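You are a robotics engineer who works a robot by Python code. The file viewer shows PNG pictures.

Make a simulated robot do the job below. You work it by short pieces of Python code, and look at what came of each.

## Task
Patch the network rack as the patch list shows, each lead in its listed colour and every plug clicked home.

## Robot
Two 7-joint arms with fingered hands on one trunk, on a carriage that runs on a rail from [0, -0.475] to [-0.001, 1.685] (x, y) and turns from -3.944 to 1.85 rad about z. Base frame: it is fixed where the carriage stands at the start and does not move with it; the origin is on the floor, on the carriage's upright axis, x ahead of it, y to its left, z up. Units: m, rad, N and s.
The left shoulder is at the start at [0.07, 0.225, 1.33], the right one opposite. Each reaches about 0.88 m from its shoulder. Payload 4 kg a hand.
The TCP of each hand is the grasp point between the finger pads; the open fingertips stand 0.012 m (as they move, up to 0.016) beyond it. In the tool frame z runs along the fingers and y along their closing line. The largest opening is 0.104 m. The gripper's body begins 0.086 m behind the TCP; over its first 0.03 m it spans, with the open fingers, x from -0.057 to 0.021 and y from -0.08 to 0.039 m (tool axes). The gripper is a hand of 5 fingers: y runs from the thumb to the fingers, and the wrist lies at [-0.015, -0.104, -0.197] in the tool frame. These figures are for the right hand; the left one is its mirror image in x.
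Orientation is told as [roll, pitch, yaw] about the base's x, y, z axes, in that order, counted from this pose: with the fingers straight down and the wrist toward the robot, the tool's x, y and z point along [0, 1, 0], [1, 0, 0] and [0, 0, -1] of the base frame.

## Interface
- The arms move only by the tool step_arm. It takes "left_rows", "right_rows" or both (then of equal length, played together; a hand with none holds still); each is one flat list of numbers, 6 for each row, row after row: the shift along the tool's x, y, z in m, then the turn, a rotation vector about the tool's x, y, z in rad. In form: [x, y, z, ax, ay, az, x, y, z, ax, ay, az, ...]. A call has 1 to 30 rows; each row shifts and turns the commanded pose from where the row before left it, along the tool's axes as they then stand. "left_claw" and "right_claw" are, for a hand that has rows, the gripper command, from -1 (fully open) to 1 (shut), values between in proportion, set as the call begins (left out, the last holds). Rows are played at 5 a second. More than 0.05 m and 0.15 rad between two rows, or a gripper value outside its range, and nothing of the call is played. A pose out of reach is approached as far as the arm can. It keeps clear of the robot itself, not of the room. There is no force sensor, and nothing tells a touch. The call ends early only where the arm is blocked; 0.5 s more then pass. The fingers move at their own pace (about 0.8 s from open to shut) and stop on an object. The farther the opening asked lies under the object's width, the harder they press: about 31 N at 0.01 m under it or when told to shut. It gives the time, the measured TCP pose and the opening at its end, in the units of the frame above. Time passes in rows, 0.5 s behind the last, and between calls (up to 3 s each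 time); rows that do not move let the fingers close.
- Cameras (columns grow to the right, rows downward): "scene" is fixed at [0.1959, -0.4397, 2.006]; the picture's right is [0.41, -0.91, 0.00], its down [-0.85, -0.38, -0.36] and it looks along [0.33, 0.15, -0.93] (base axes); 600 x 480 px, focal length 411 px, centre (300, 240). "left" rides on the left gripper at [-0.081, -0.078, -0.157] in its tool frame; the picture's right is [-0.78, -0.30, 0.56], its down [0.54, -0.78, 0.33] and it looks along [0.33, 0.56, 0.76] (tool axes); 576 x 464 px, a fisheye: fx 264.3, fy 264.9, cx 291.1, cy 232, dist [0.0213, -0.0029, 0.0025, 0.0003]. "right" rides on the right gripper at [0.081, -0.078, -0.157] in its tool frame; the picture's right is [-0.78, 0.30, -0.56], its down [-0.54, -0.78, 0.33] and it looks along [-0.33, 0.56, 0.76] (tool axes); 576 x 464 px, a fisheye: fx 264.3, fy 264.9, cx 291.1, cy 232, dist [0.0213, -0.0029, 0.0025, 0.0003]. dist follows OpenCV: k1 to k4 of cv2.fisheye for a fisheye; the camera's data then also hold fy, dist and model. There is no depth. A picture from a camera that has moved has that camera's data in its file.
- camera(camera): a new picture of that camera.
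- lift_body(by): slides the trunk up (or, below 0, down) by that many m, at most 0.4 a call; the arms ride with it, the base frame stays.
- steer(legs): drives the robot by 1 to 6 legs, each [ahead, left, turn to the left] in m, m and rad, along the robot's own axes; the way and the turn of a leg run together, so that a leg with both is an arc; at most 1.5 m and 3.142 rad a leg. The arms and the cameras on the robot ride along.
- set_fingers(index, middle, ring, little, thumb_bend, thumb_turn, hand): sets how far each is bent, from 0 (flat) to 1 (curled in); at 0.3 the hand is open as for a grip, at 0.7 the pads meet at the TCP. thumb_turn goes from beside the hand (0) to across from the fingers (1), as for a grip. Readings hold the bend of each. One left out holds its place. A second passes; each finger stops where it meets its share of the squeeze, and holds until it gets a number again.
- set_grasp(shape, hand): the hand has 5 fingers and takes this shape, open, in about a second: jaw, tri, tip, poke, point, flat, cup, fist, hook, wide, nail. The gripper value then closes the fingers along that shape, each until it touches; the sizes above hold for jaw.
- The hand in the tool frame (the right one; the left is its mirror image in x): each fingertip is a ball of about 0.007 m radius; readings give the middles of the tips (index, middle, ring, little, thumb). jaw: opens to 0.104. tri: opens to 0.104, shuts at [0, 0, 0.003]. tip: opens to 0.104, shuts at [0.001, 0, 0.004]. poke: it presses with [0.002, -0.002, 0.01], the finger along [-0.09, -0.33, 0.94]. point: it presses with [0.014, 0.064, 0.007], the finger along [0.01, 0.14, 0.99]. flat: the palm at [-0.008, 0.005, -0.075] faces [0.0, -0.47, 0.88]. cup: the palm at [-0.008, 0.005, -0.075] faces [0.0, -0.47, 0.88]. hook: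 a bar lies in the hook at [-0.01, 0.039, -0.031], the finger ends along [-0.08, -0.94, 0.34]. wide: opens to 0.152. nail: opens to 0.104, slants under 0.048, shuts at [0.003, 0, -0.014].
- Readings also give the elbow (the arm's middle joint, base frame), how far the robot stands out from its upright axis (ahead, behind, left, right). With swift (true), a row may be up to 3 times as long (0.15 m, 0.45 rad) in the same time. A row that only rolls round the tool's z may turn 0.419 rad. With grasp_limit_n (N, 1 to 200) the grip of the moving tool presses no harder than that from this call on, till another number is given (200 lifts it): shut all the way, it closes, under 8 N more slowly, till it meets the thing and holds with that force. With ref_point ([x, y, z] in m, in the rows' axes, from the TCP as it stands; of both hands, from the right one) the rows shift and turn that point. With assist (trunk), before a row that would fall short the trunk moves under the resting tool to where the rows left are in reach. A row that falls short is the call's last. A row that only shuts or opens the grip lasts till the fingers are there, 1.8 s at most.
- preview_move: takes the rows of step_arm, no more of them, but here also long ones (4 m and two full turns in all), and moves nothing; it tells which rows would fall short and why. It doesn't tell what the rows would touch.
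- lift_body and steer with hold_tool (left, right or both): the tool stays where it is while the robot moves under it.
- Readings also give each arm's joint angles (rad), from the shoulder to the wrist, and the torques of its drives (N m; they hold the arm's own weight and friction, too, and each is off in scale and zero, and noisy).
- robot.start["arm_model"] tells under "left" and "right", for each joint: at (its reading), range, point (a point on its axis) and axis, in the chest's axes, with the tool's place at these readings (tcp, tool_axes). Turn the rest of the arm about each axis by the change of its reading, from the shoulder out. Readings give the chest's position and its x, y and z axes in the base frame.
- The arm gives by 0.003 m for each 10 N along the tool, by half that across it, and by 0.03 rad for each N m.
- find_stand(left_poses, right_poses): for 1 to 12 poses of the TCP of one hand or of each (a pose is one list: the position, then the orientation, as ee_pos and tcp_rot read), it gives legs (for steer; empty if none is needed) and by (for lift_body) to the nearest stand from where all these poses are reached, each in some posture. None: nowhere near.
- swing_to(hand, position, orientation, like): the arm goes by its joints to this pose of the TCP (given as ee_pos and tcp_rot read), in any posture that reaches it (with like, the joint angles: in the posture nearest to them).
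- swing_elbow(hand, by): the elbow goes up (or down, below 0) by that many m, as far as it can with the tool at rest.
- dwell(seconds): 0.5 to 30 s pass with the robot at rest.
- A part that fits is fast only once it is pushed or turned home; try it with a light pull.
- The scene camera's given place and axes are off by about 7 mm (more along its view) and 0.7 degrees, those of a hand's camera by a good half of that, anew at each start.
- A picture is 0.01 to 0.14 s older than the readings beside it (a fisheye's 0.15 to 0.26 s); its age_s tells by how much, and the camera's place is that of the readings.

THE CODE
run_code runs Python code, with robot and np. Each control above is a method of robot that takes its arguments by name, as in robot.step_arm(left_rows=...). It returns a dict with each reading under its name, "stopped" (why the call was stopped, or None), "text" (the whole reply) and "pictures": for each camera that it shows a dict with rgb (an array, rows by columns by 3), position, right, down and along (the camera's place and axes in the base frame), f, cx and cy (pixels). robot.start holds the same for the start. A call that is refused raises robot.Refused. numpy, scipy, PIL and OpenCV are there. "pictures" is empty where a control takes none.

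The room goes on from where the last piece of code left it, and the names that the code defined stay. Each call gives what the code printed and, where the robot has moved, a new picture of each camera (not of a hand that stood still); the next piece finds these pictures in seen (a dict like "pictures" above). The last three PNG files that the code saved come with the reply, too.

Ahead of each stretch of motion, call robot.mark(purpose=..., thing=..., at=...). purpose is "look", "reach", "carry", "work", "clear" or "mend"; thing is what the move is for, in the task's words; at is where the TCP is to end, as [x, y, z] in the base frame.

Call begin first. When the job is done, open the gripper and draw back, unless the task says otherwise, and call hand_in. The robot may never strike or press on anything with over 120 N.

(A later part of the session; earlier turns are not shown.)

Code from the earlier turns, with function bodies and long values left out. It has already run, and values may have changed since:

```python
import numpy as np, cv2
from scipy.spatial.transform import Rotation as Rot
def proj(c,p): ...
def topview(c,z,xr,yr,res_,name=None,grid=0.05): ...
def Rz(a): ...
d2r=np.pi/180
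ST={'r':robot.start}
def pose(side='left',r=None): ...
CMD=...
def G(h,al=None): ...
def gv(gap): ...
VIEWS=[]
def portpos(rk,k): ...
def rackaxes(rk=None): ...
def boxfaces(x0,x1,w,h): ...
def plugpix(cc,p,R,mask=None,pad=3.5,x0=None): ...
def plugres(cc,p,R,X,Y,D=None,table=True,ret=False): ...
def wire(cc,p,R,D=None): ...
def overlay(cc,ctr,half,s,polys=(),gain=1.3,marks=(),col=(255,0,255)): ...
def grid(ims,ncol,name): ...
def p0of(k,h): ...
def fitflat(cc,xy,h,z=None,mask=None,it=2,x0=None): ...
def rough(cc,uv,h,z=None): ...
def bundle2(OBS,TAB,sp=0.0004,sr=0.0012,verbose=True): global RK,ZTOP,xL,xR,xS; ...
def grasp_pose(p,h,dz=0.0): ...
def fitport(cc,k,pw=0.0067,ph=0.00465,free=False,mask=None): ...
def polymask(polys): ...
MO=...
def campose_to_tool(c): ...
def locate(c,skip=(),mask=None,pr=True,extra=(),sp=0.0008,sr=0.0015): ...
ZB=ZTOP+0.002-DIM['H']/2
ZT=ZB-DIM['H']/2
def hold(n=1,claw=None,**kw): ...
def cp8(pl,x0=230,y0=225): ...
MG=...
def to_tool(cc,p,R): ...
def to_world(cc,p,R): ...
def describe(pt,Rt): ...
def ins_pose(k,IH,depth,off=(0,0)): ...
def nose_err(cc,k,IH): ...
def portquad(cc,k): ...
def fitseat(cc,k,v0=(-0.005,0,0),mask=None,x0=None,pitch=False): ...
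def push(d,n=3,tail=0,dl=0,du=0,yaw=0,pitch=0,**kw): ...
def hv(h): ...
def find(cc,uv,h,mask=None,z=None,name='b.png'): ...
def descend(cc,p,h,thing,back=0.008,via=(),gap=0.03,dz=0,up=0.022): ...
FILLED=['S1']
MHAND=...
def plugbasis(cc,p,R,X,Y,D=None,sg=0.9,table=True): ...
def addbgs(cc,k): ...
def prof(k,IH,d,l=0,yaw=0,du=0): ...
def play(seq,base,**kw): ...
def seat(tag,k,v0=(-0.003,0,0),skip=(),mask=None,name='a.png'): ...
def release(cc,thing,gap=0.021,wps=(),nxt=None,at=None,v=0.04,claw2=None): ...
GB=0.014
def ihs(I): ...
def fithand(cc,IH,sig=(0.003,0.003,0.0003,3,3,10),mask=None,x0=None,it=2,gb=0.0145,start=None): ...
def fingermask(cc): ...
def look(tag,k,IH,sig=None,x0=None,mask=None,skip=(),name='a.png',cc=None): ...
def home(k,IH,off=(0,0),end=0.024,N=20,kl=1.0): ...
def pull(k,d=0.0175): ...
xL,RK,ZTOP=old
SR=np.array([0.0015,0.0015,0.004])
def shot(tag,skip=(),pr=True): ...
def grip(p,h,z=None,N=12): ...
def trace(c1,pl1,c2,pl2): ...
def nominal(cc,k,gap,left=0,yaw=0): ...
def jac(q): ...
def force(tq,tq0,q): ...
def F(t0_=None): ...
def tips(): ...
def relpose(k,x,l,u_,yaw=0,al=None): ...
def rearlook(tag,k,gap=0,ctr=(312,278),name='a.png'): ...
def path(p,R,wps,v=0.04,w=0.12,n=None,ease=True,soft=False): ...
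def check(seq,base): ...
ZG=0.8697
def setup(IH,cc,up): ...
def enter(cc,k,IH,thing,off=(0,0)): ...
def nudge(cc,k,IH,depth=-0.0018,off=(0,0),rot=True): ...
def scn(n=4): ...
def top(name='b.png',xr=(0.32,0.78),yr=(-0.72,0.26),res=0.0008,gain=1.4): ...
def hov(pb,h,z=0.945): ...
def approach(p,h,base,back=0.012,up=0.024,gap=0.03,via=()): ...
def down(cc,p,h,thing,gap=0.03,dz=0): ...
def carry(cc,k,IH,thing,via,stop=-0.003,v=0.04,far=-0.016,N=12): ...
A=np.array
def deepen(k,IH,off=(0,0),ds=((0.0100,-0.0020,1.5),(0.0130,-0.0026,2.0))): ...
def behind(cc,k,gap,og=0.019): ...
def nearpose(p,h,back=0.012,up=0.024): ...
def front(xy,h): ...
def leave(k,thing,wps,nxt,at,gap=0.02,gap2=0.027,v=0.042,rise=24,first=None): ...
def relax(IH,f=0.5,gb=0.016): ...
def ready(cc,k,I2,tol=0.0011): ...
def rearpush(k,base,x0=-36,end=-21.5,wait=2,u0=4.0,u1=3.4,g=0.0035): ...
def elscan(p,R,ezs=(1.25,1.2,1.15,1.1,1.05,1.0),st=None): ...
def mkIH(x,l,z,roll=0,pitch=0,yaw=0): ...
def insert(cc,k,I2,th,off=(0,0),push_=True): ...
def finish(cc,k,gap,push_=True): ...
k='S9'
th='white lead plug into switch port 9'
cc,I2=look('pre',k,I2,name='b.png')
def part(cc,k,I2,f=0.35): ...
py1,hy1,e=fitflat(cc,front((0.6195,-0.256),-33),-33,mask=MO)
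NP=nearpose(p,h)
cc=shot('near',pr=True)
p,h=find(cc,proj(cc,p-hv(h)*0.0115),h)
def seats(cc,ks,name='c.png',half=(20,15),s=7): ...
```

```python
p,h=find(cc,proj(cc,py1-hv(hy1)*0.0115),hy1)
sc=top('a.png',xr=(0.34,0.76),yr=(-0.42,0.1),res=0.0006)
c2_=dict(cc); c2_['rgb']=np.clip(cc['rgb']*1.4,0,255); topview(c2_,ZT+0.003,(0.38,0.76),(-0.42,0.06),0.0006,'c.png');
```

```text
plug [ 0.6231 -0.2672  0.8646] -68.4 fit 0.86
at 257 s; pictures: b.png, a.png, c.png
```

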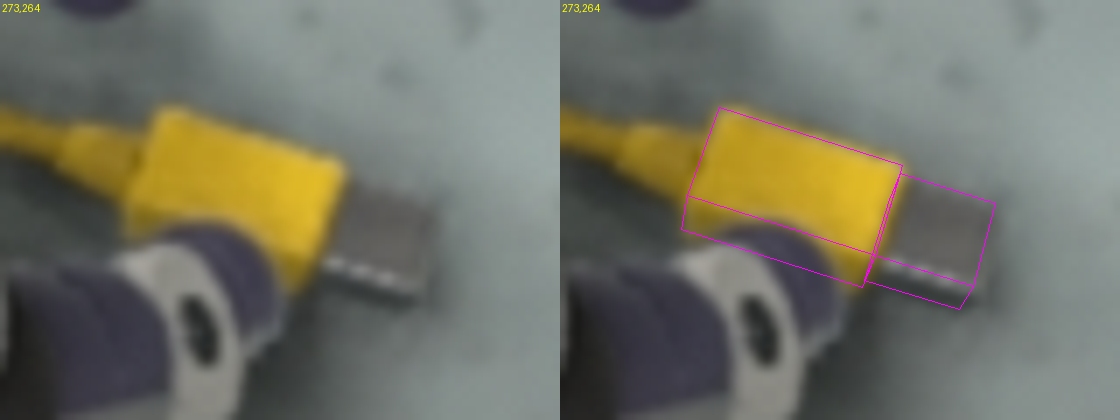

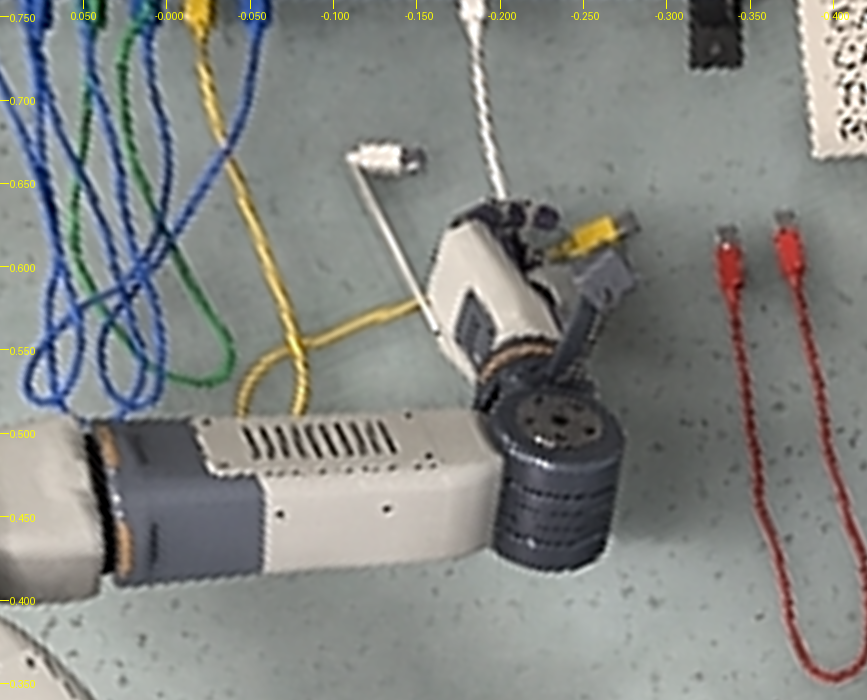

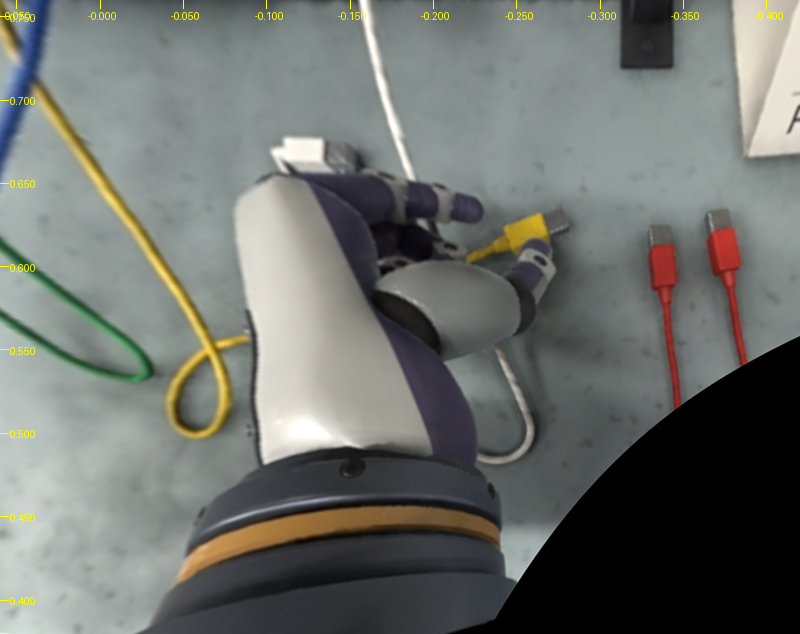

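```python
hs=-70; ps=front((0.44,-0.255),hs); tps,tRs=grasp_pose(ps,hs); tps[2]=ZG+0.001
elscan(tps,tRs,(1.2,1.15,1.1,1.05,1.0))
tp,tR=grasp_pose(p,-64); elscan(tp,tR,(1.15,1.1,1.05))
hs=-50; ps=front((0.44,-0.255),hs); tps,tRs=grasp_pose(ps,hs); elscan(tps,tRs,(1.2,1.15,1.1,1.05,1.0))
grid([overlay(cc,(243,193),(30,24),9,gain=1.5)],1,'a.png')
```

```text
1.2 [ 2.21  1.29 -3.01  2.51 -3.35  0.88 -0.35] margin -0.48 err 0.000 el [0.25 0.1  1.2 ]
1.15 [ 1.77  1.48 -2.48  2.51 -3.21  0.85 -0.64] margin -0.35 err 0.000 el [0.2  0.12 1.15]
1.1 [-0.27  1.43 -0.37  2.51 -3.08  0.84 -0.91] margin -0.22 err 0.000 el [0.16 0.12 1.1 ]
1.05 [-0.46  1.25 -0.1   2.51 -2.96  0.87 -1.17] margin -0.09 err 0.000 el [0.13 0.12 1.05]
1.0 [-0.48  1.06 -0.    2.51 -2.85  0.92 -1.42] margin -0.00 err 0.000 el [0.09 0.09 1.  ]
1.15 [ 1.59  1.16 -2.07  2.01 -2.84  0.72 -0.69] margin 0.02 err 0.000 el [0.3  0.07 1.15]
1.1 [ 1.15  1.2  -1.55  2.01 -2.76  0.78 -0.94] margin 0.10 err 0.000 el [0.28 0.08 1.1 ]
1.05 [ 0.73  1.15 -1.05  2.01 -2.71  0.85 -1.16] margin 0.15 err 0.000 el [0.26 0.07 1.05]
1.2 [ 1.88  0.98 -2.75  2.59 -3.19  1.44  0.03] margin -0.33 err 0.000 el [0.34 0.04 1.2 ]
1.15 [ 1.63  1.18 -2.43  2.59 -3.2   1.43 -0.22] margin -0.34 err 0.000 el [0.3  0.07 1.15]
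1.1 [ 1.08  1.3  -1.83  2.59 -3.21  1.41 -0.44] margin -0.35 err 0.000 el [0.25 0.09 1.1 ]
1.05 [ 0.36  1.27 -1.06  2.59 -3.22  1.4  -0.65] margin -0.36 err 0.000 el [0.21 0.1  1.05]
1.0 [-0.06  1.13 -0.59  2.59 -3.22  1.38 -0.87] margin -0.36 err 0.000 el [0.16 0.09 1.  ]
at 257 s; pictures: a.png
```

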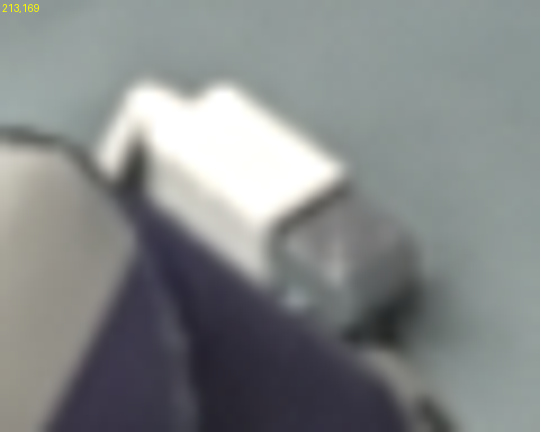

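```python
pw,hw,e=fitflat(cc,front((0.665,-0.128),-93),-93,mask=MHAND,it=3); print(pw,hw,e)
w=wire(cc,pw,Rz(hw*d2r))
ims=[overlay(cc,(243,193),(30,24),9,gain=1.3),overlay(cc,(243,193),(30,24),9,w,gain=1.3)]
sc=scn(8); ctr=proj(sc,pw); ims+=[overlay(sc,ctr,(15,12),18,gain=1.2),overlay(sc,ctr,(15,12),18,wire(sc,pw,Rz(hw*d2r)),gain=1.2)]
grid(ims,2,'a.png')
```

```text
[ 0.66570742 -0.13988562  0.86463827] -92.23629616634855 0.7942864157304694
at 257 s; pictures: a.png
```

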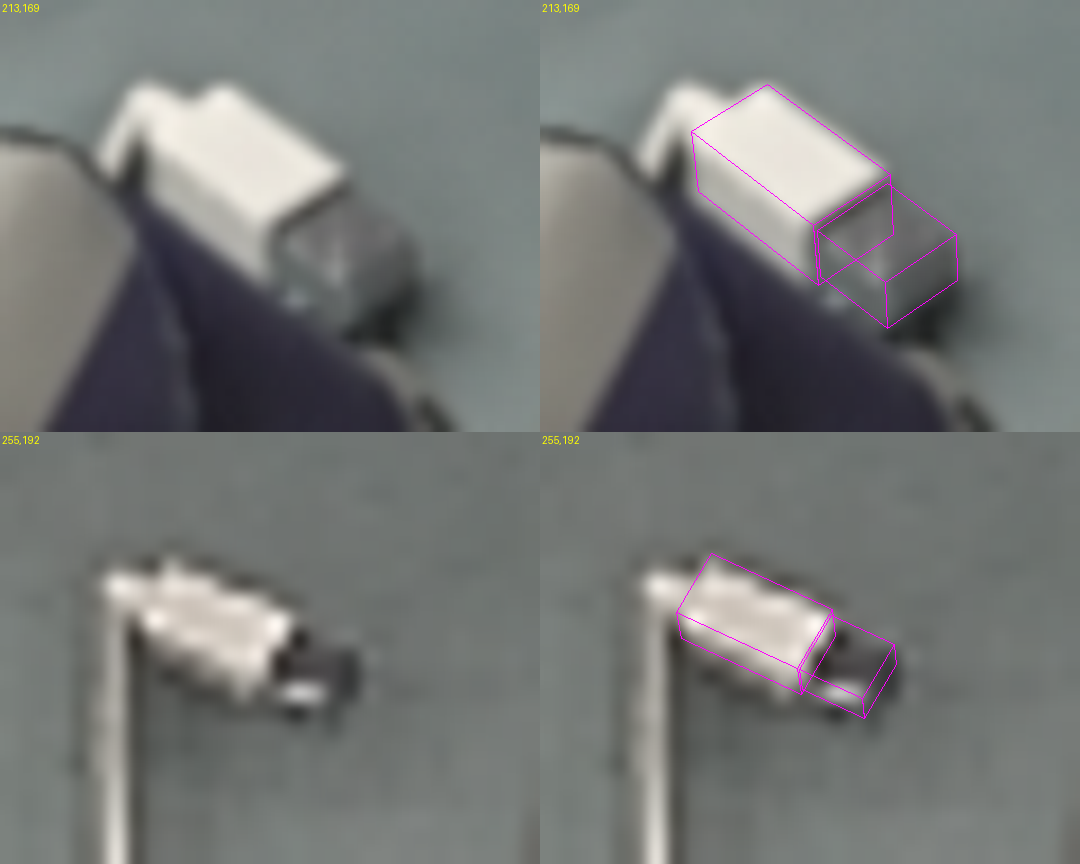

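```python
def pinchpose(c,h,dz=0.0):
    "tool pose with the pinch centre over c"
    tp,tR=grasp_pose(np.r_[np.array(c[:2])+hv(h)[:2]*GB,ZB],h); tp[2]=ZG+dz; return tp,tR
th='white lead plug, to turn it toward the rack'
tp,tR=pinchpose((0.666,-0.1325),-48,0.0015)
robot.mark(purpose='reach',thing=th,at=[float(a) for a in tp])
p0,R0_=cc['tool']
seq=path(p0,R0_,[(A([0.612,-0.235,0.932]),G(-34)),(A([0.64,-0.175,0.938]),G(-38)),(tp+[-0.006,-0.004,0.022],tR)],v=0.035,w=0.12,soft=True); seq+=[seq[-1]]
check(seq+[(tp,tR)],(p0,R0_)); r=play(seq,(p0,R0_),left_claw=gv(0.031)); print(np.round(r['left_joint angles'],2))
cc=shot('near',pr=True)
p,h=find(cc,proj(cc,pw-hv(hw)*0.0115),hw)
```

```text
[ 1.71  1.29 -2.12  1.9  -2.7   0.73 -0.73]
  locate ['P5', 'P6', 'P7', 'P8', 'P9', 'P10', 'P11', 'P12', 'S6', 'S7', 'S8', 'S10', 'S11', 'S12'] [ 0.8  1.2 -0.1  0.6  0.3  0.9] rms 0.26 tcp [ 0.6587 -0.1346  0.8926]
  plug [ 0.6652 -0.1396  0.8646] -92.4 fit 0.7
at 259 s; pictures: scene, left, b.png
```

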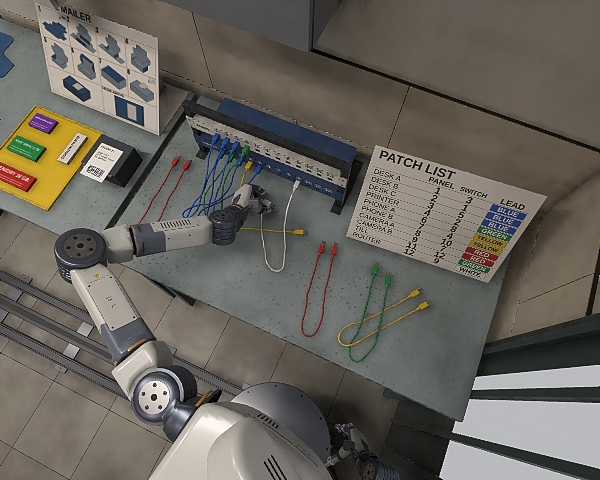

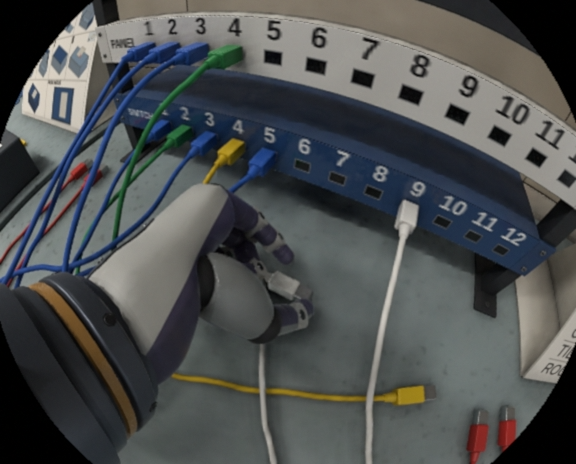

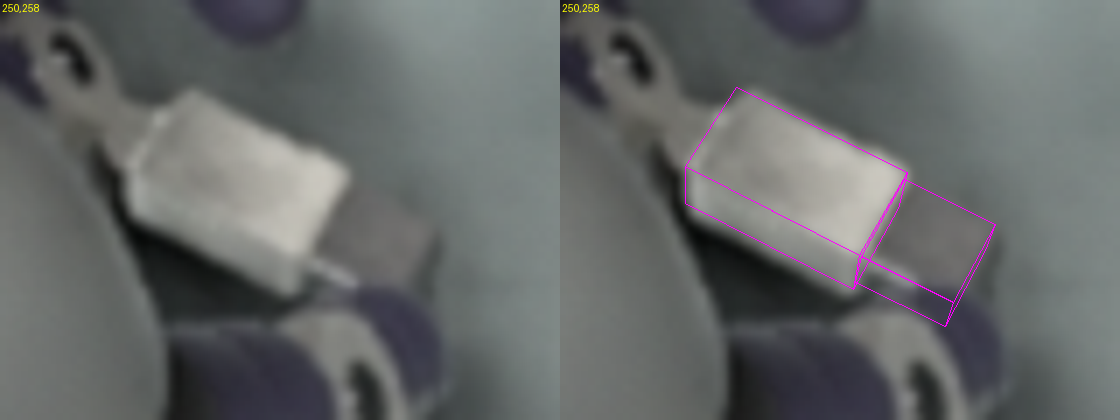

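```python
tp,tR=pinchpose((0.6655,-0.132),-48,0.0018)
p0,R0_=cc['tool']
seq=[(tp+(p0-tp)*[0.3,0.3,0.65],tR),(tp+[0,0,0.005],tR),(tp,tR)]
play(seq,(p0,R0_)); hold(3,1.0,grasp_limit_n=9)
cc=shot('shut',pr=True)
grid([overlay(cc,(298,285),(46,36),6,gain=1.5)],1,'a.png')
```

```text
gap 0.0107 tips [-0.0009, 0.0118, 0.0047] [-0.0004, -0.014, 0.0032] tq [10.43, -1.16, 5.88, 0.04, -0.52, 0.11, -0.11] t 261.9
  locate ['P5', 'P6', 'P7', 'P8', 'P9', 'P10', 'P11', 'S6', 'S7', 'S8', 'S10', 'S11', 'S12'] [ 1.1  0.6  0.4  0.8 -0.2  0.1] rms 0.28 tcp [ 0.6649 -0.13    0.8728]
at 262 s; pictures: scene, left, a.png
```

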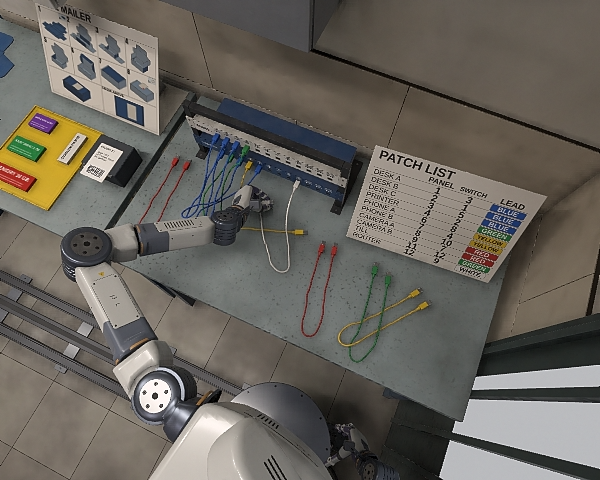

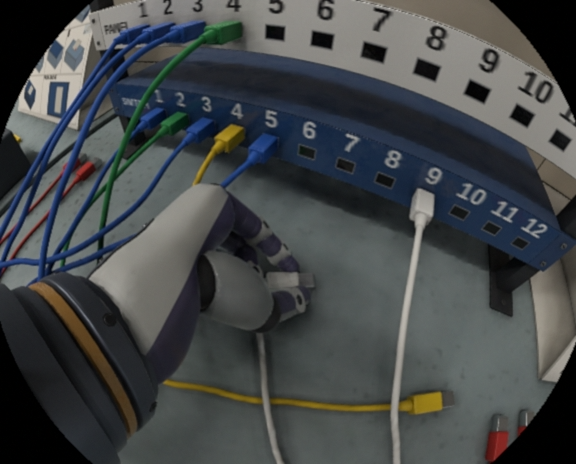

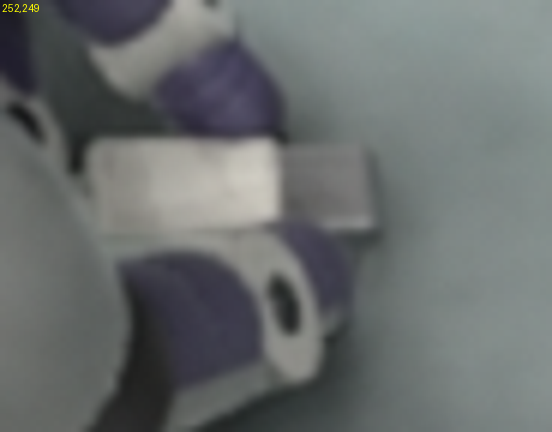

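```python
robot.mark(purpose='work',thing=th,at=[0.673,-0.148,0.872])
p0,R0_=cc['tool']; t2,R2=pinchpose((0.676,-0.148),0,0.002)
seq=path(p0,R0_,[((p0+t2)/2+[0,0,0.002],G(-24)),(t2,R2)],v=0.02,w=0.13)
check(seq,(p0,R0_)); play(seq,(p0,R0_))
robot.mark(purpose='reach',thing='white lead plug for panel port 12',at=[0.663,-0.146,0.87])
t3,R3=pinchpose((0.666,-0.146),-8,0.004)
play([(t2,R2)]*2+[((t2+t3)/2,G(-4)),(t3,R3),(t3,R3)],CMD['left'],left_claw=gv(0.024))
cc=shot('near',pr=True)
p,h=find(cc,proj(cc,A([0.669,-0.1465,ZB])),-12)
```

```text
locate ['P5', 'P6', 'P7', 'P8', 'P9', 'S6', 'S7', 'S8', 'S10', 'S11', 'S12'] [ 1.   0.1 -0.9  1.5 -0.  -2.4] rms 0.34 tcp [ 0.6619 -0.1451  0.8726]
  plug [ 0.6796 -0.1474  0.8646] -19.2 fit 1.76
at 266 s; pictures: scene, left, b.png
```

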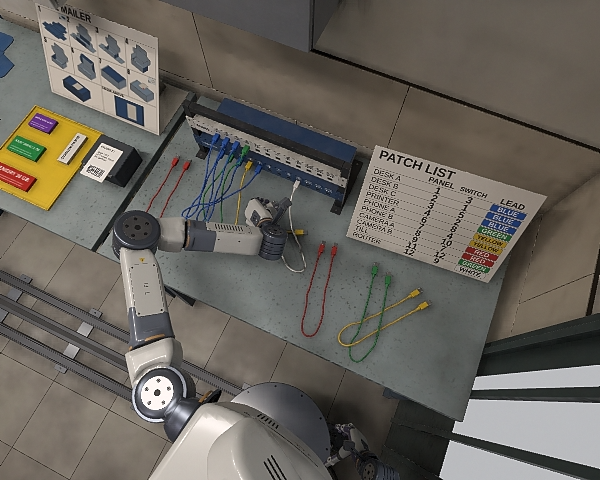

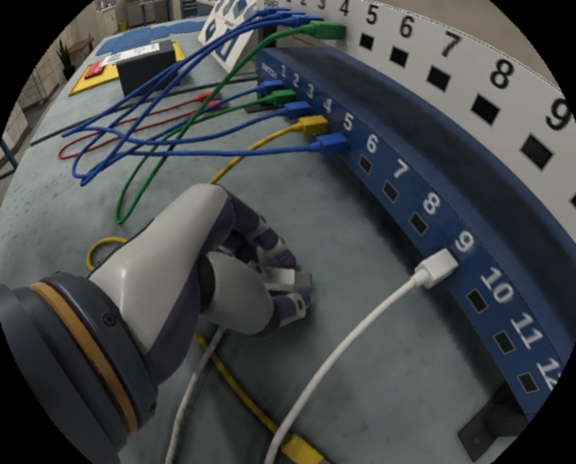

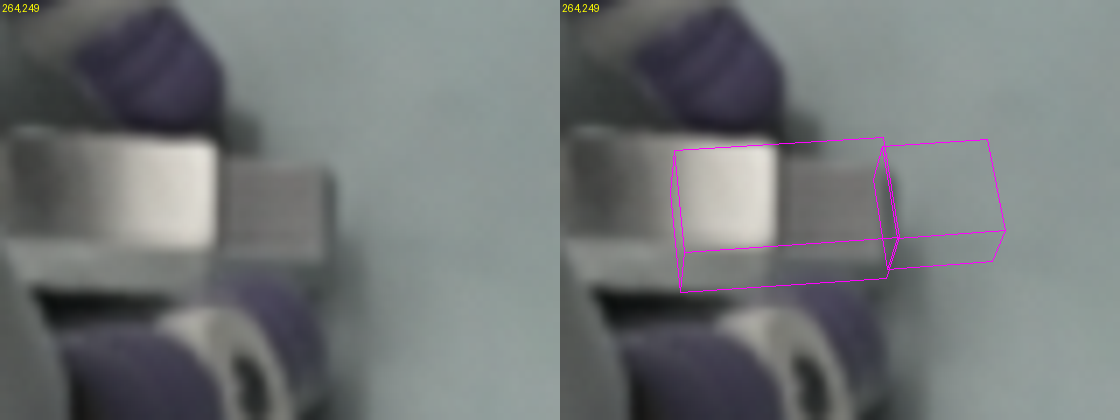

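```python
print(ST['r']['left_finger_gap'],tips())
cc=shot('near',pr=True)
p,h=find(cc,(280,276),-22,mask=MG)
print(ihs(to_tool(cc,p,Rz(h*d2r))))
```

```text
0.0211 (array([-0.7, 17. ,  4.3]), array([ -0.4, -14.5,   2.5]))
  locate ['P5', 'P6', 'P7', 'P8', 'P9', 'S6', 'S7', 'S8', 'S10', 'S11', 'S12'] [ 1.   0.1 -0.8  1.4 -0.1 -2.2] rms 0.33 tcp [ 0.6619 -0.1451  0.8726]
  plug [ 0.668  -0.1443  0.8646] -28.8 fit 0.77
[ 5.9  1.6 -8. ] [ -0.    0.1 -20.5]
at 266 s; pictures: b.png
```

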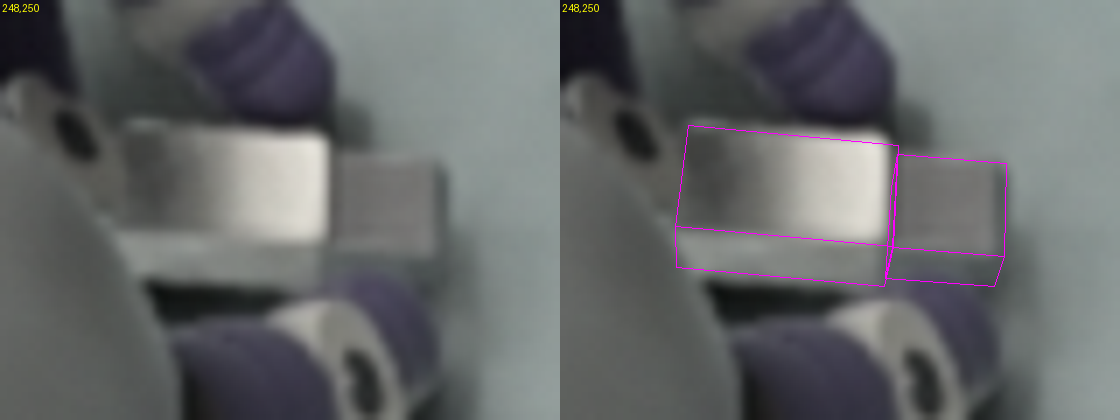

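```python
tp,tR=grasp_pose(p,-25); tp[2]=ZG+0.0008
p0,R0_=cc['tool']
seq=[(p0+[0,0.002,0.001],R0_),((p0+tp)/2+[0,0.001,0.003],G(-16)),(tp+[0,0,0.002],G(-24)),(tp,tR),(tp,tR)]
play(seq,(p0,R0_),left_claw=gv(0.03))
cc=shot('near',pr=True)
p,h=find(cc,proj(cc,p-hv(h)*0.0115),h,mask=MG)
print(ihs(to_tool(cc,p,Rz(h*d2r))))
```

```text
locate ['P5', 'P6', 'P7', 'P8', 'P9', 'P10', 'S6', 'S7', 'S8', 'S10', 'S11', 'S12'] [-0.1  0.   0.6  2.  -0.1 -0.8] rms 0.29 tcp [ 0.6528 -0.137   0.8727]
  plug [ 0.6669 -0.1427  0.8646] -33.9 fit 0.86
[15.3  0.8 -8. ] [ 0.  -0.  -8.8]
at 268 s; pictures: scene, left, b.png
```

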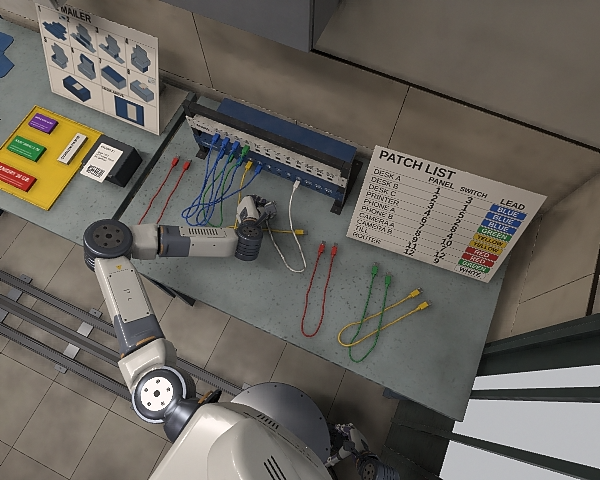

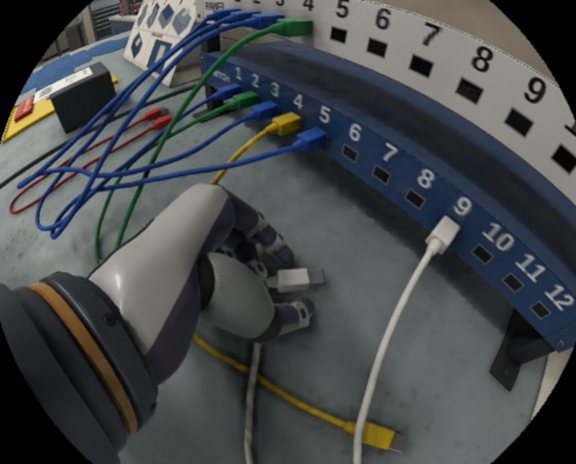

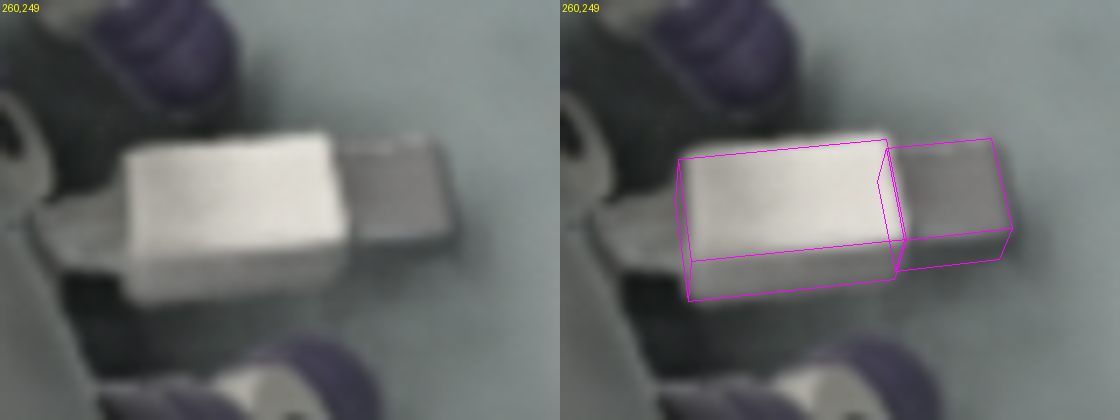

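```python
h=-33; tp,tR=grasp_pose(p,h); tp[2]=ZG+0.0012
play([(tp,tR)],cc['tool'])
cc,IH=grip(p,h,N=18)
```

```text
gap 0.0052 tips [-0.0015, 0.0123, 0.0062] [-0.0018, -0.0106, 0.0043] tq [8.81, -0.47, 3.95, 0.59, -0.07, 0.21, -0.25] t 269.8
  moved [1.1 0.4 0. ] -3.8 in hand [16.9  1.2 -8.4] [-0.2  0.4 -3.8] 0.71 tcp z 0.8729 ports 12
at 270 s; pictures: scene, left, a.png
```

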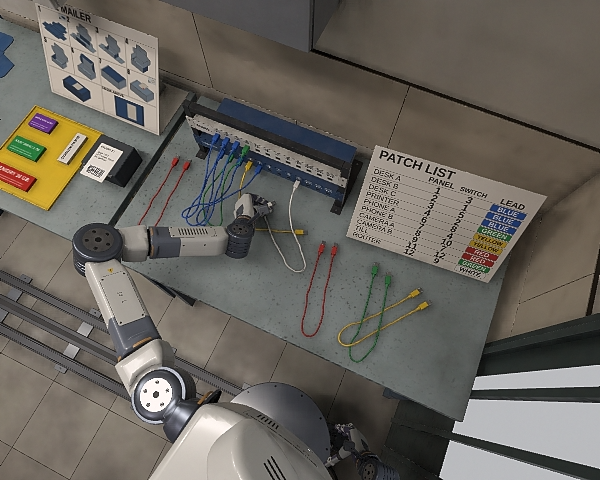

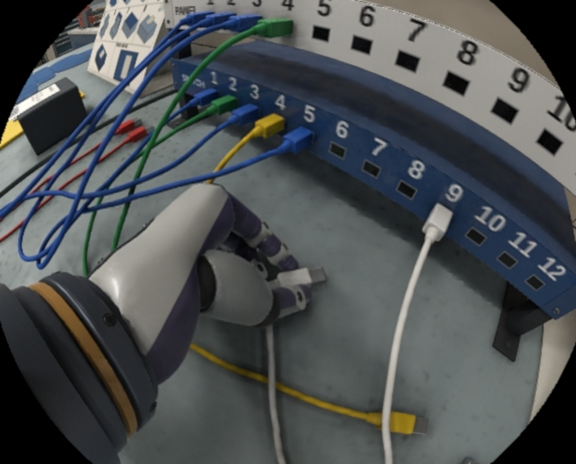

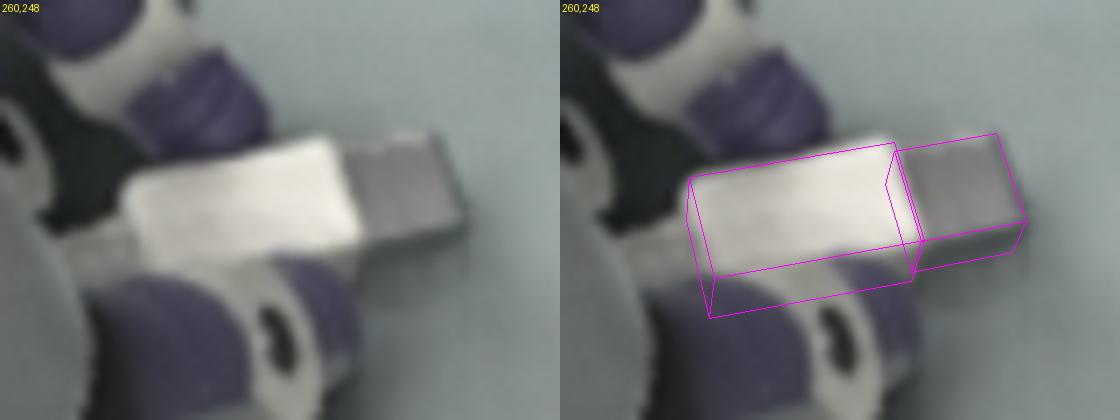

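```python
k='P12'; th='white lead plug into panel port 12'
IH=relax(IH,0.6,0.014)
carry(cc,k,IH,th,[(A([0.652,-0.148,0.915]),G(-26)),(A([0.655,-0.20,0.98]),G(-13)),(A([0.672,-0.28,1.018]),G(-1))],N=13,v=0.036)
cc,I2=look('pre',k,IH)
```

```text
carry rows 12 q [ 1.8   0.45 -1.91  1.5  -2.15  1.8  -0.14] gap 0.0033 t 272.5
  in hand [16.1  0.3 -9. ] [-0.4  0.4 -8.5] fit 0.77 shift [ 0.9  0.4 -0. ] | free [15.9 -0.3 -7.7] [ -1.   -4.3 -10.6] | tips [-1.5 12.3  6.2] [  1.1 -12.6   4.3]
  nose (in,left,up) mm [-1.1 -4.  -2.4] rot deg [-0.2 -0.2 -6.1] tq [-0.82, 0.49, -0.05] ports 4
at 273 s; pictures: scene, left, a.png
```

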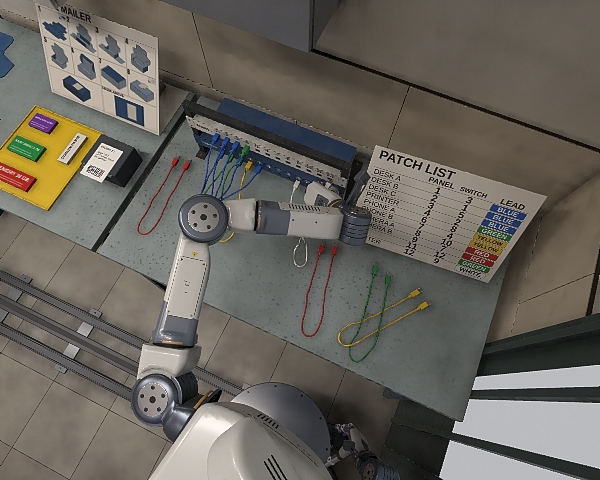

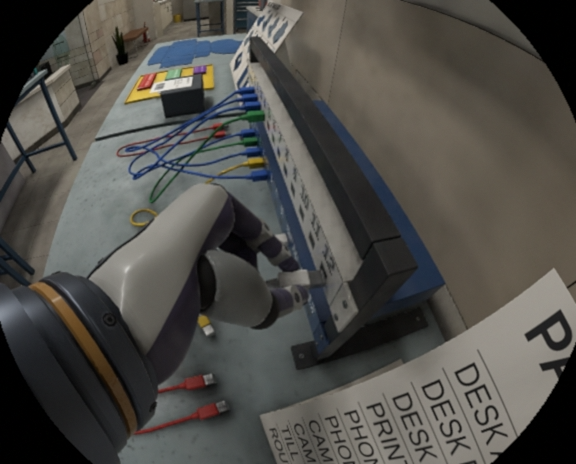

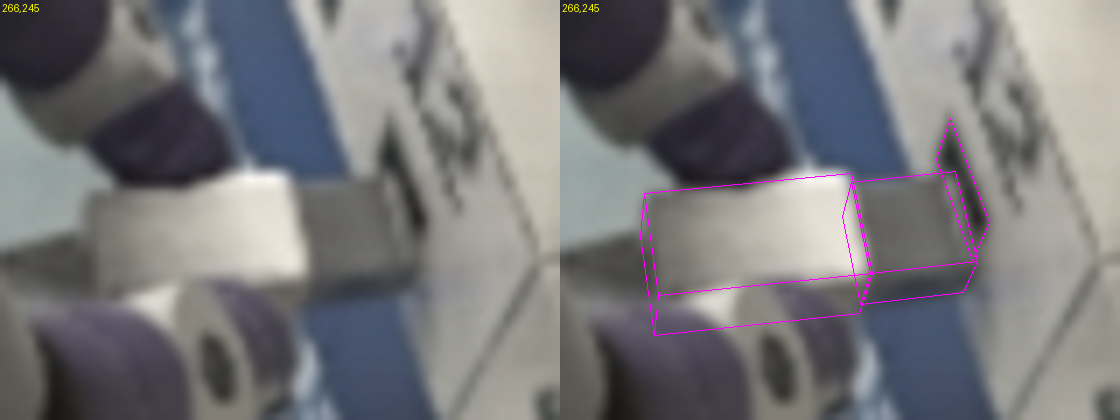

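```python
print([o[0] if isinstance(o,(tuple,list)) else o for o in cc['obs']])
nudge(cc,k,I2,depth=-0.0025,off=(-0.0004,-0.0003))
cc,I2=look('pre',k,I2); print(list(cc['obs']), (cc['tool'][0]-pose()[0])*1000)
```

```text
['P8', 'P9', 'P10', 'P11']
  in hand [15.5 -0.2 -9.3] [ -0.2   0.3 -10.5] fit 0.72 shift [ 0.6 -0.1 -0. ] | free [15.5 -0.7 -8.3] [  0.5  -3.6 -12.1] | tips [-1.5 12.3  6.2] [  1.7 -11.4   3.3]
  nose (in,left,up) mm [-2.7 -1.8 -0.7] rot deg [ 0.3 -0.3 -1.9] tq [-0.81, 0.56, -0.13] ports 3
[('P9', array([ 0.74032653, -0.19876434,  1.01333174]), array([304.18879797, 192.75314833]), 0.2), ('P10', array([ 0.74039283, -0.2298363 ,  1.01333174]), array([310.26421104, 216.06900579]), np.float64(0.23100574692001727)), ('P11', array([ 0.74045914, -0.26090826,  1.01333174]), array([317.28565644, 244.270776  ]), np.float64(0.3398098222467701))] [ 1.55184233 -1.06798406  0.00449459]
at 274 s; pictures: scene, left, a.png
```

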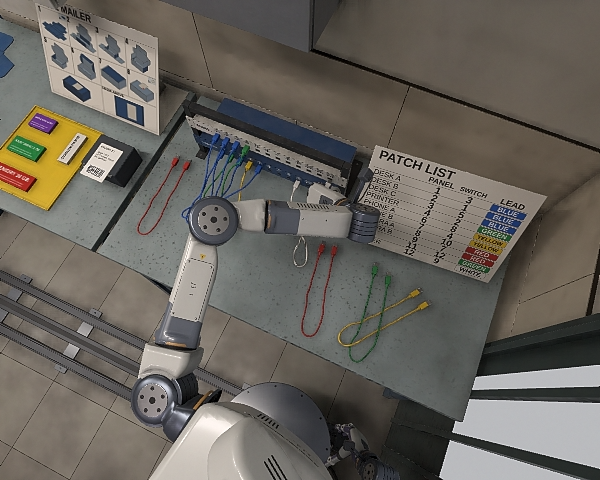

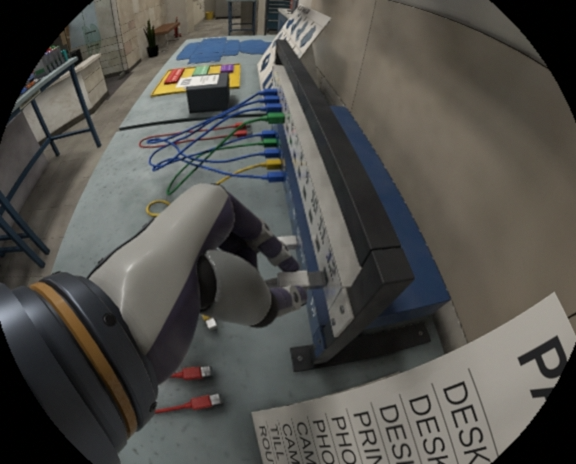

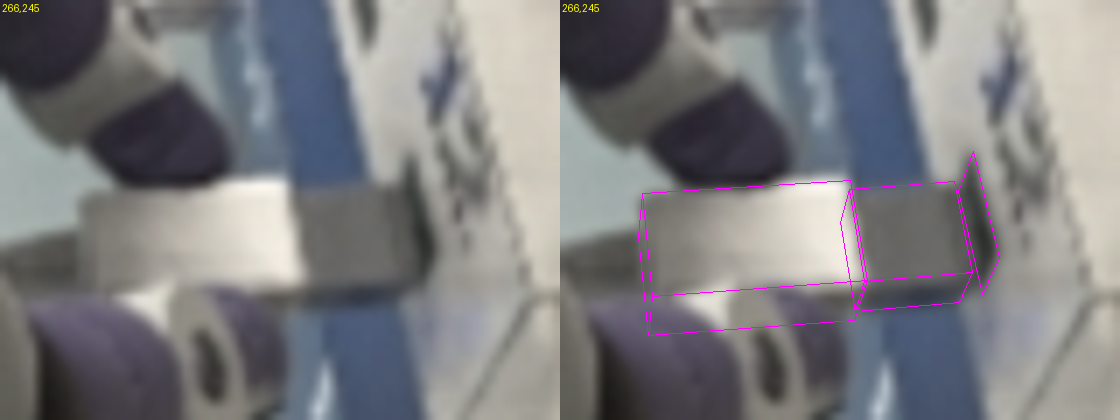

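```python
p0,R0_=CMD['left']
play([(p0-A([0.001,0,0]),R0_)]*2,CMD['left'],left_claw=1.0,grasp_limit_n=9); print(ST['r']['left_finger_gap'])
cc,I3=look('pre',k,relax(I2,0.6,0.014)); print((cc['tool'][0]-pose()[0])*1000)
```

```text
0.0049
  in hand [14.6 -0.6 -9.9] [  0.1   0.3 -14.2] fit 0.56 shift [ 1.   0.6 -0. ] | free [14.5 -1.2 -8.5] [  0.5  -5.2 -16.5] | tips [-1.5 12.3  6.2] [  3.1 -11.6   3. ]
  nose (in,left,up) mm [-5.2 -2.5 -1.9] rot deg [ 0.6 -0.3 -5.7] tq [-0.73, 0.58, -0.1] ports 4
[ 0.69526344 -0.28438485  0.0948029 ]
at 274 s; pictures: scene, a.png
```

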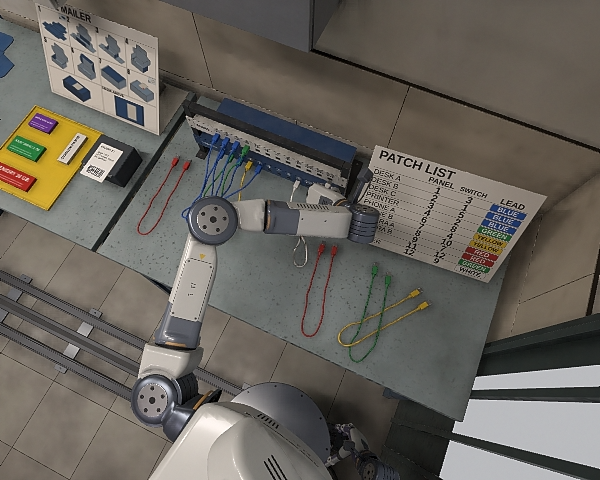

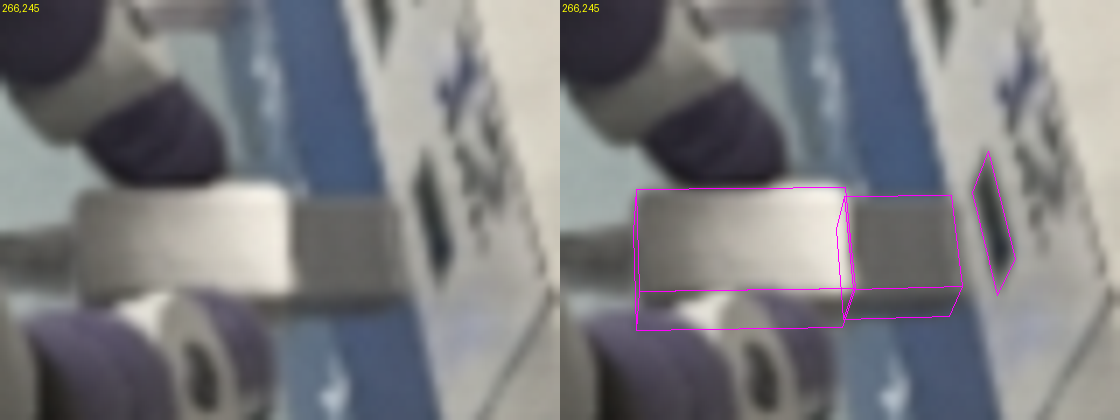

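```python
p1,R1=ins_pose(k,I3,-0.003); p0,R0_=cc['tool']
seq=path(p0,R0_,[(p1,R1)],v=0.006,w=0.05,ease=False); check(seq,(p0,R0_)); play(seq+[seq[-1]]*2,(p0,R0_),left_claw=1.0,grasp_limit_n=6); print(ST['r']['left_finger_gap'])
cc,I2=look('pre',k,I3); print((cc['tool'][0]-pose()[0])*1000)
```

```text
0.0033
  in hand [14.8 -0.6 -9.8] [  0.7   0.2 -13.3] fit 0.77 shift [-0.3 -0.3 -0. ] | free [ 14.8  -0.4 -10. ] [  2.6   1.  -12.8] | tips [ 0.5 12.   5.2] [  2.8 -12.6   3.4]
  nose (in,left,up) mm [-3.1 -1.1  0.8] rot deg [0.8 0.1 0.5] tq [-0.74, 0.62, -0.11] ports 2
[ 2.23293539 -1.59056589  1.4564728 ]
at 276 s; pictures: scene, left, a.png
```

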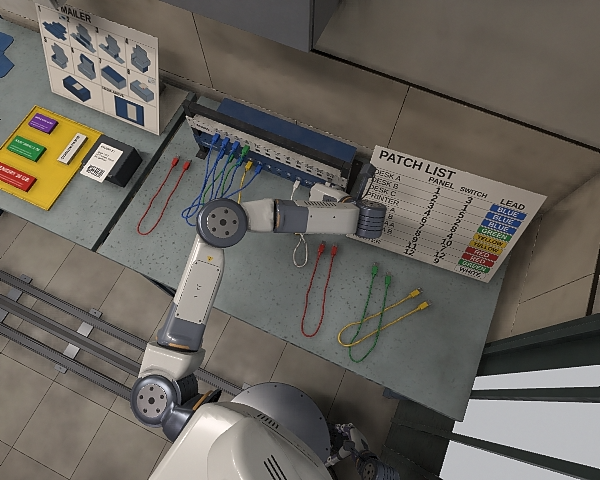

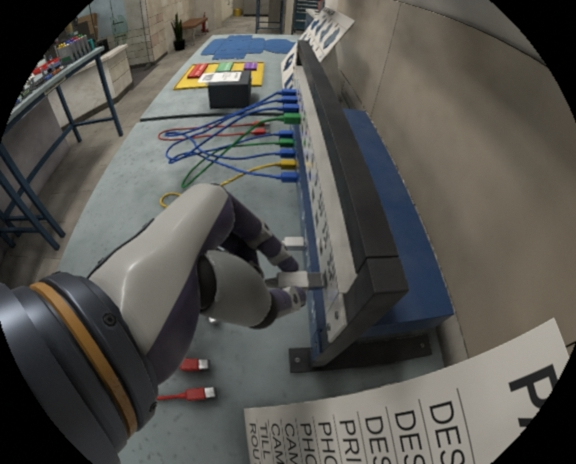

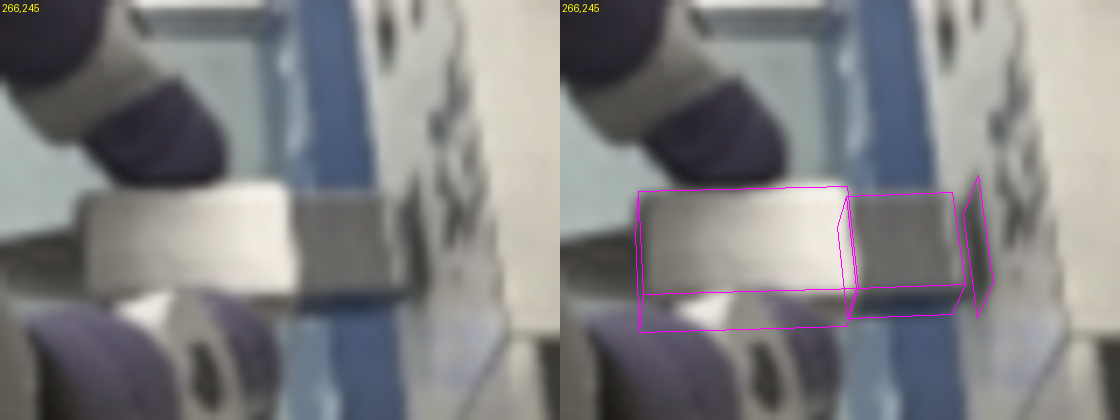

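```python
off=(-0.0004,0.0006)
cc,v=enter(cc,k,I2,th,off)
```

```text
seat P12 gap mm 10.6 left -1.1 yaw 0.8 fit 0.83
  tcp rel port [-22.3  -3.7   8.9] cmd [-20.1  -4.3  10.3] tq [-1.38, -0.28, -0.01] gap 0.0033
  F [4.1 0.6 1.4] (array([-0.6, 13.8,  4.9]), array([  4.7, -10.9,   2.9]))
at 277 s; pictures: scene, left, a.png
```

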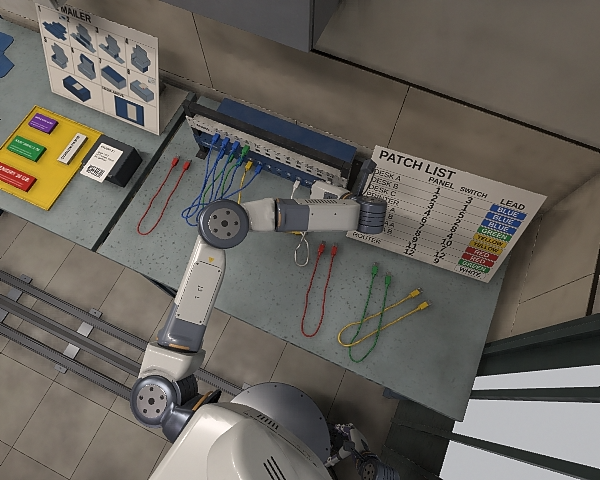

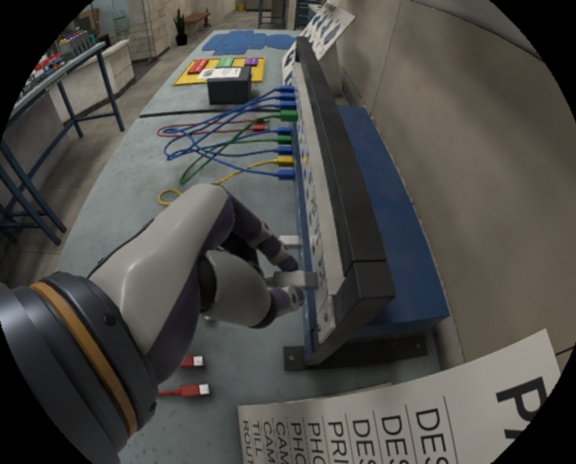

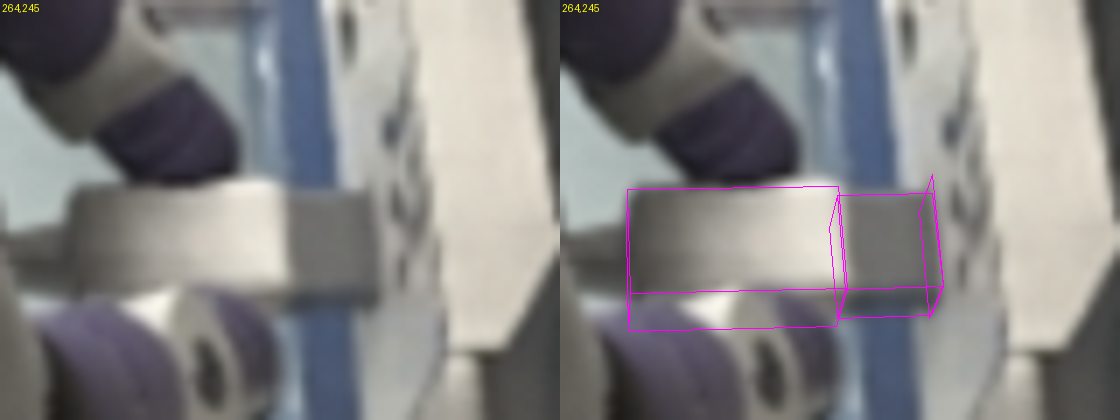

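```python
play([prof(k,I2,0.0075,-0.0004,0.8,0.0006),prof(k,I2,0.0100,-0.0008,1.0,0.0006)],CMD['left'],left_claw=1.0,grasp_limit_n=9)
cc,v=seat('deep',k,(-0.008,0,0)); print('  F',F(),tips())
```

```text
seat P12 gap mm 10.8 left -0.5 yaw 0.3 fit 1.01
  tcp rel port [-21.   -3.6  10.3] cmd [-16.6  -3.5  10.3] tq [-2.02, -0.43, 0.09] gap 0.0036
  F [7.1 1.8 2.4] (array([-2.1, 13.5,  4.7]), array([  5.1, -10.3,   2.9]))
at 278 s; pictures: scene, a.png
```

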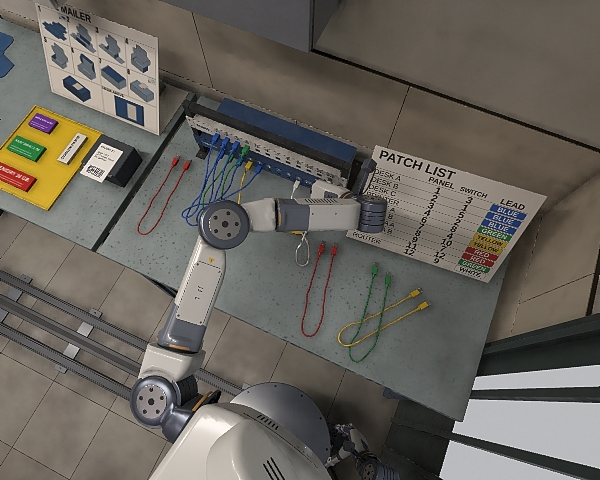

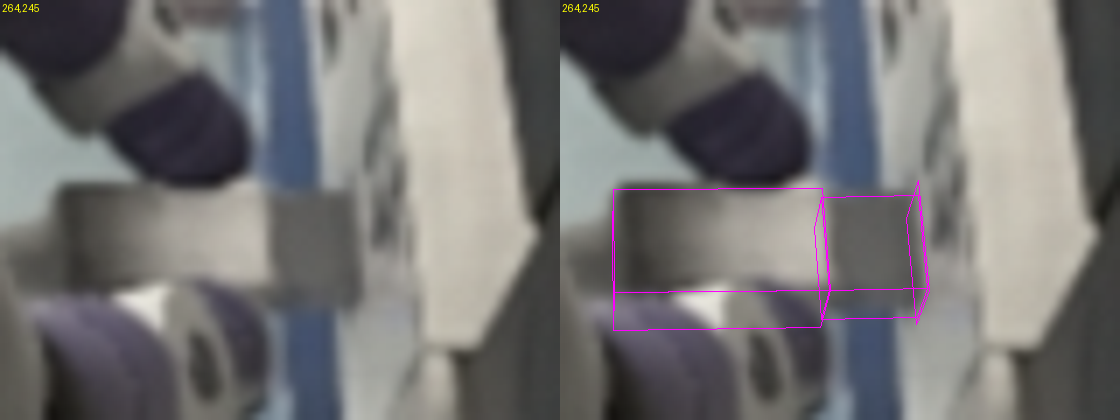

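```python
cpre=locate(VIEWS[-3],skip=tuple(FILLED)+(k,),mask=MHAND,pr=False,sp=0.001,sr=SR); addbgs(cpre,k)
ims=[]
for roll in (-6,0,5,10,15):
    I0=(I2[0],I2[1]@Rot.from_rotvec([roll*d2r,0,0]).as_matrix())
    I_,e,v_=fithand(cpre,I0,(0.004,0.004,0.0001,0.1,0.2,15),it=2); If,ef,_=fithand(cpre,I0,(0.003,0.003,0.0001,30,30,30),it=2)
    print(roll,ihs(I_),round(e,3),'| free',ihs(If),round(ef,3),(nose_err(cpre,k,I_)[0]*1000).round(1))
    if roll in(0,5,10): ims.append(overlay(cpre,(303,280),(34,22),8,wire(cpre,*to_world(cpre,*I_)),gain=1.9))
grid([overlay(cpre,(303,280),(34,22),8,gain=1.9)]+ims,2,'a.png')
```

```text
-6 [14.7 -0.9 -9.8] [ -5.3   0.9 -13.9] 0.816 | free [ 14.8  -0.4 -10. ] [  3.9   0.8 -12.6] 0.764 [-3.2 -1.5  0.7]
0 [14.8 -0.6 -9.8] [  0.7   0.2 -13.3] 0.77 | free [ 14.8  -0.3 -10. ] [  4.    0.7 -12.6] 0.764 [-3.1 -1.1  0.8]
5 [14.9 -0.4 -9.7] [  5.7  -0.4 -12.8] 0.765 | free [ 14.8  -0.3 -10. ] [  4.1   0.7 -12.6] 0.764 [-3.2 -0.7  0.8]
10 [14.9 -0.2 -9.7] [ 10.6  -1.  -12.4] 0.779 | free [ 14.8  -0.3 -10. ] [  4.2   0.7 -12.6] 0.764 [-3.2 -0.4  0.9]
15 [14.9  0.  -9.7] [ 15.6  -1.7 -12. ] 0.816 | free [ 14.8  -0.3 -10. ] [  4.3   0.7 -12.6] 0.764 [-3.3 -0.2  0.9]
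at 278 s; pictures: a.png
```

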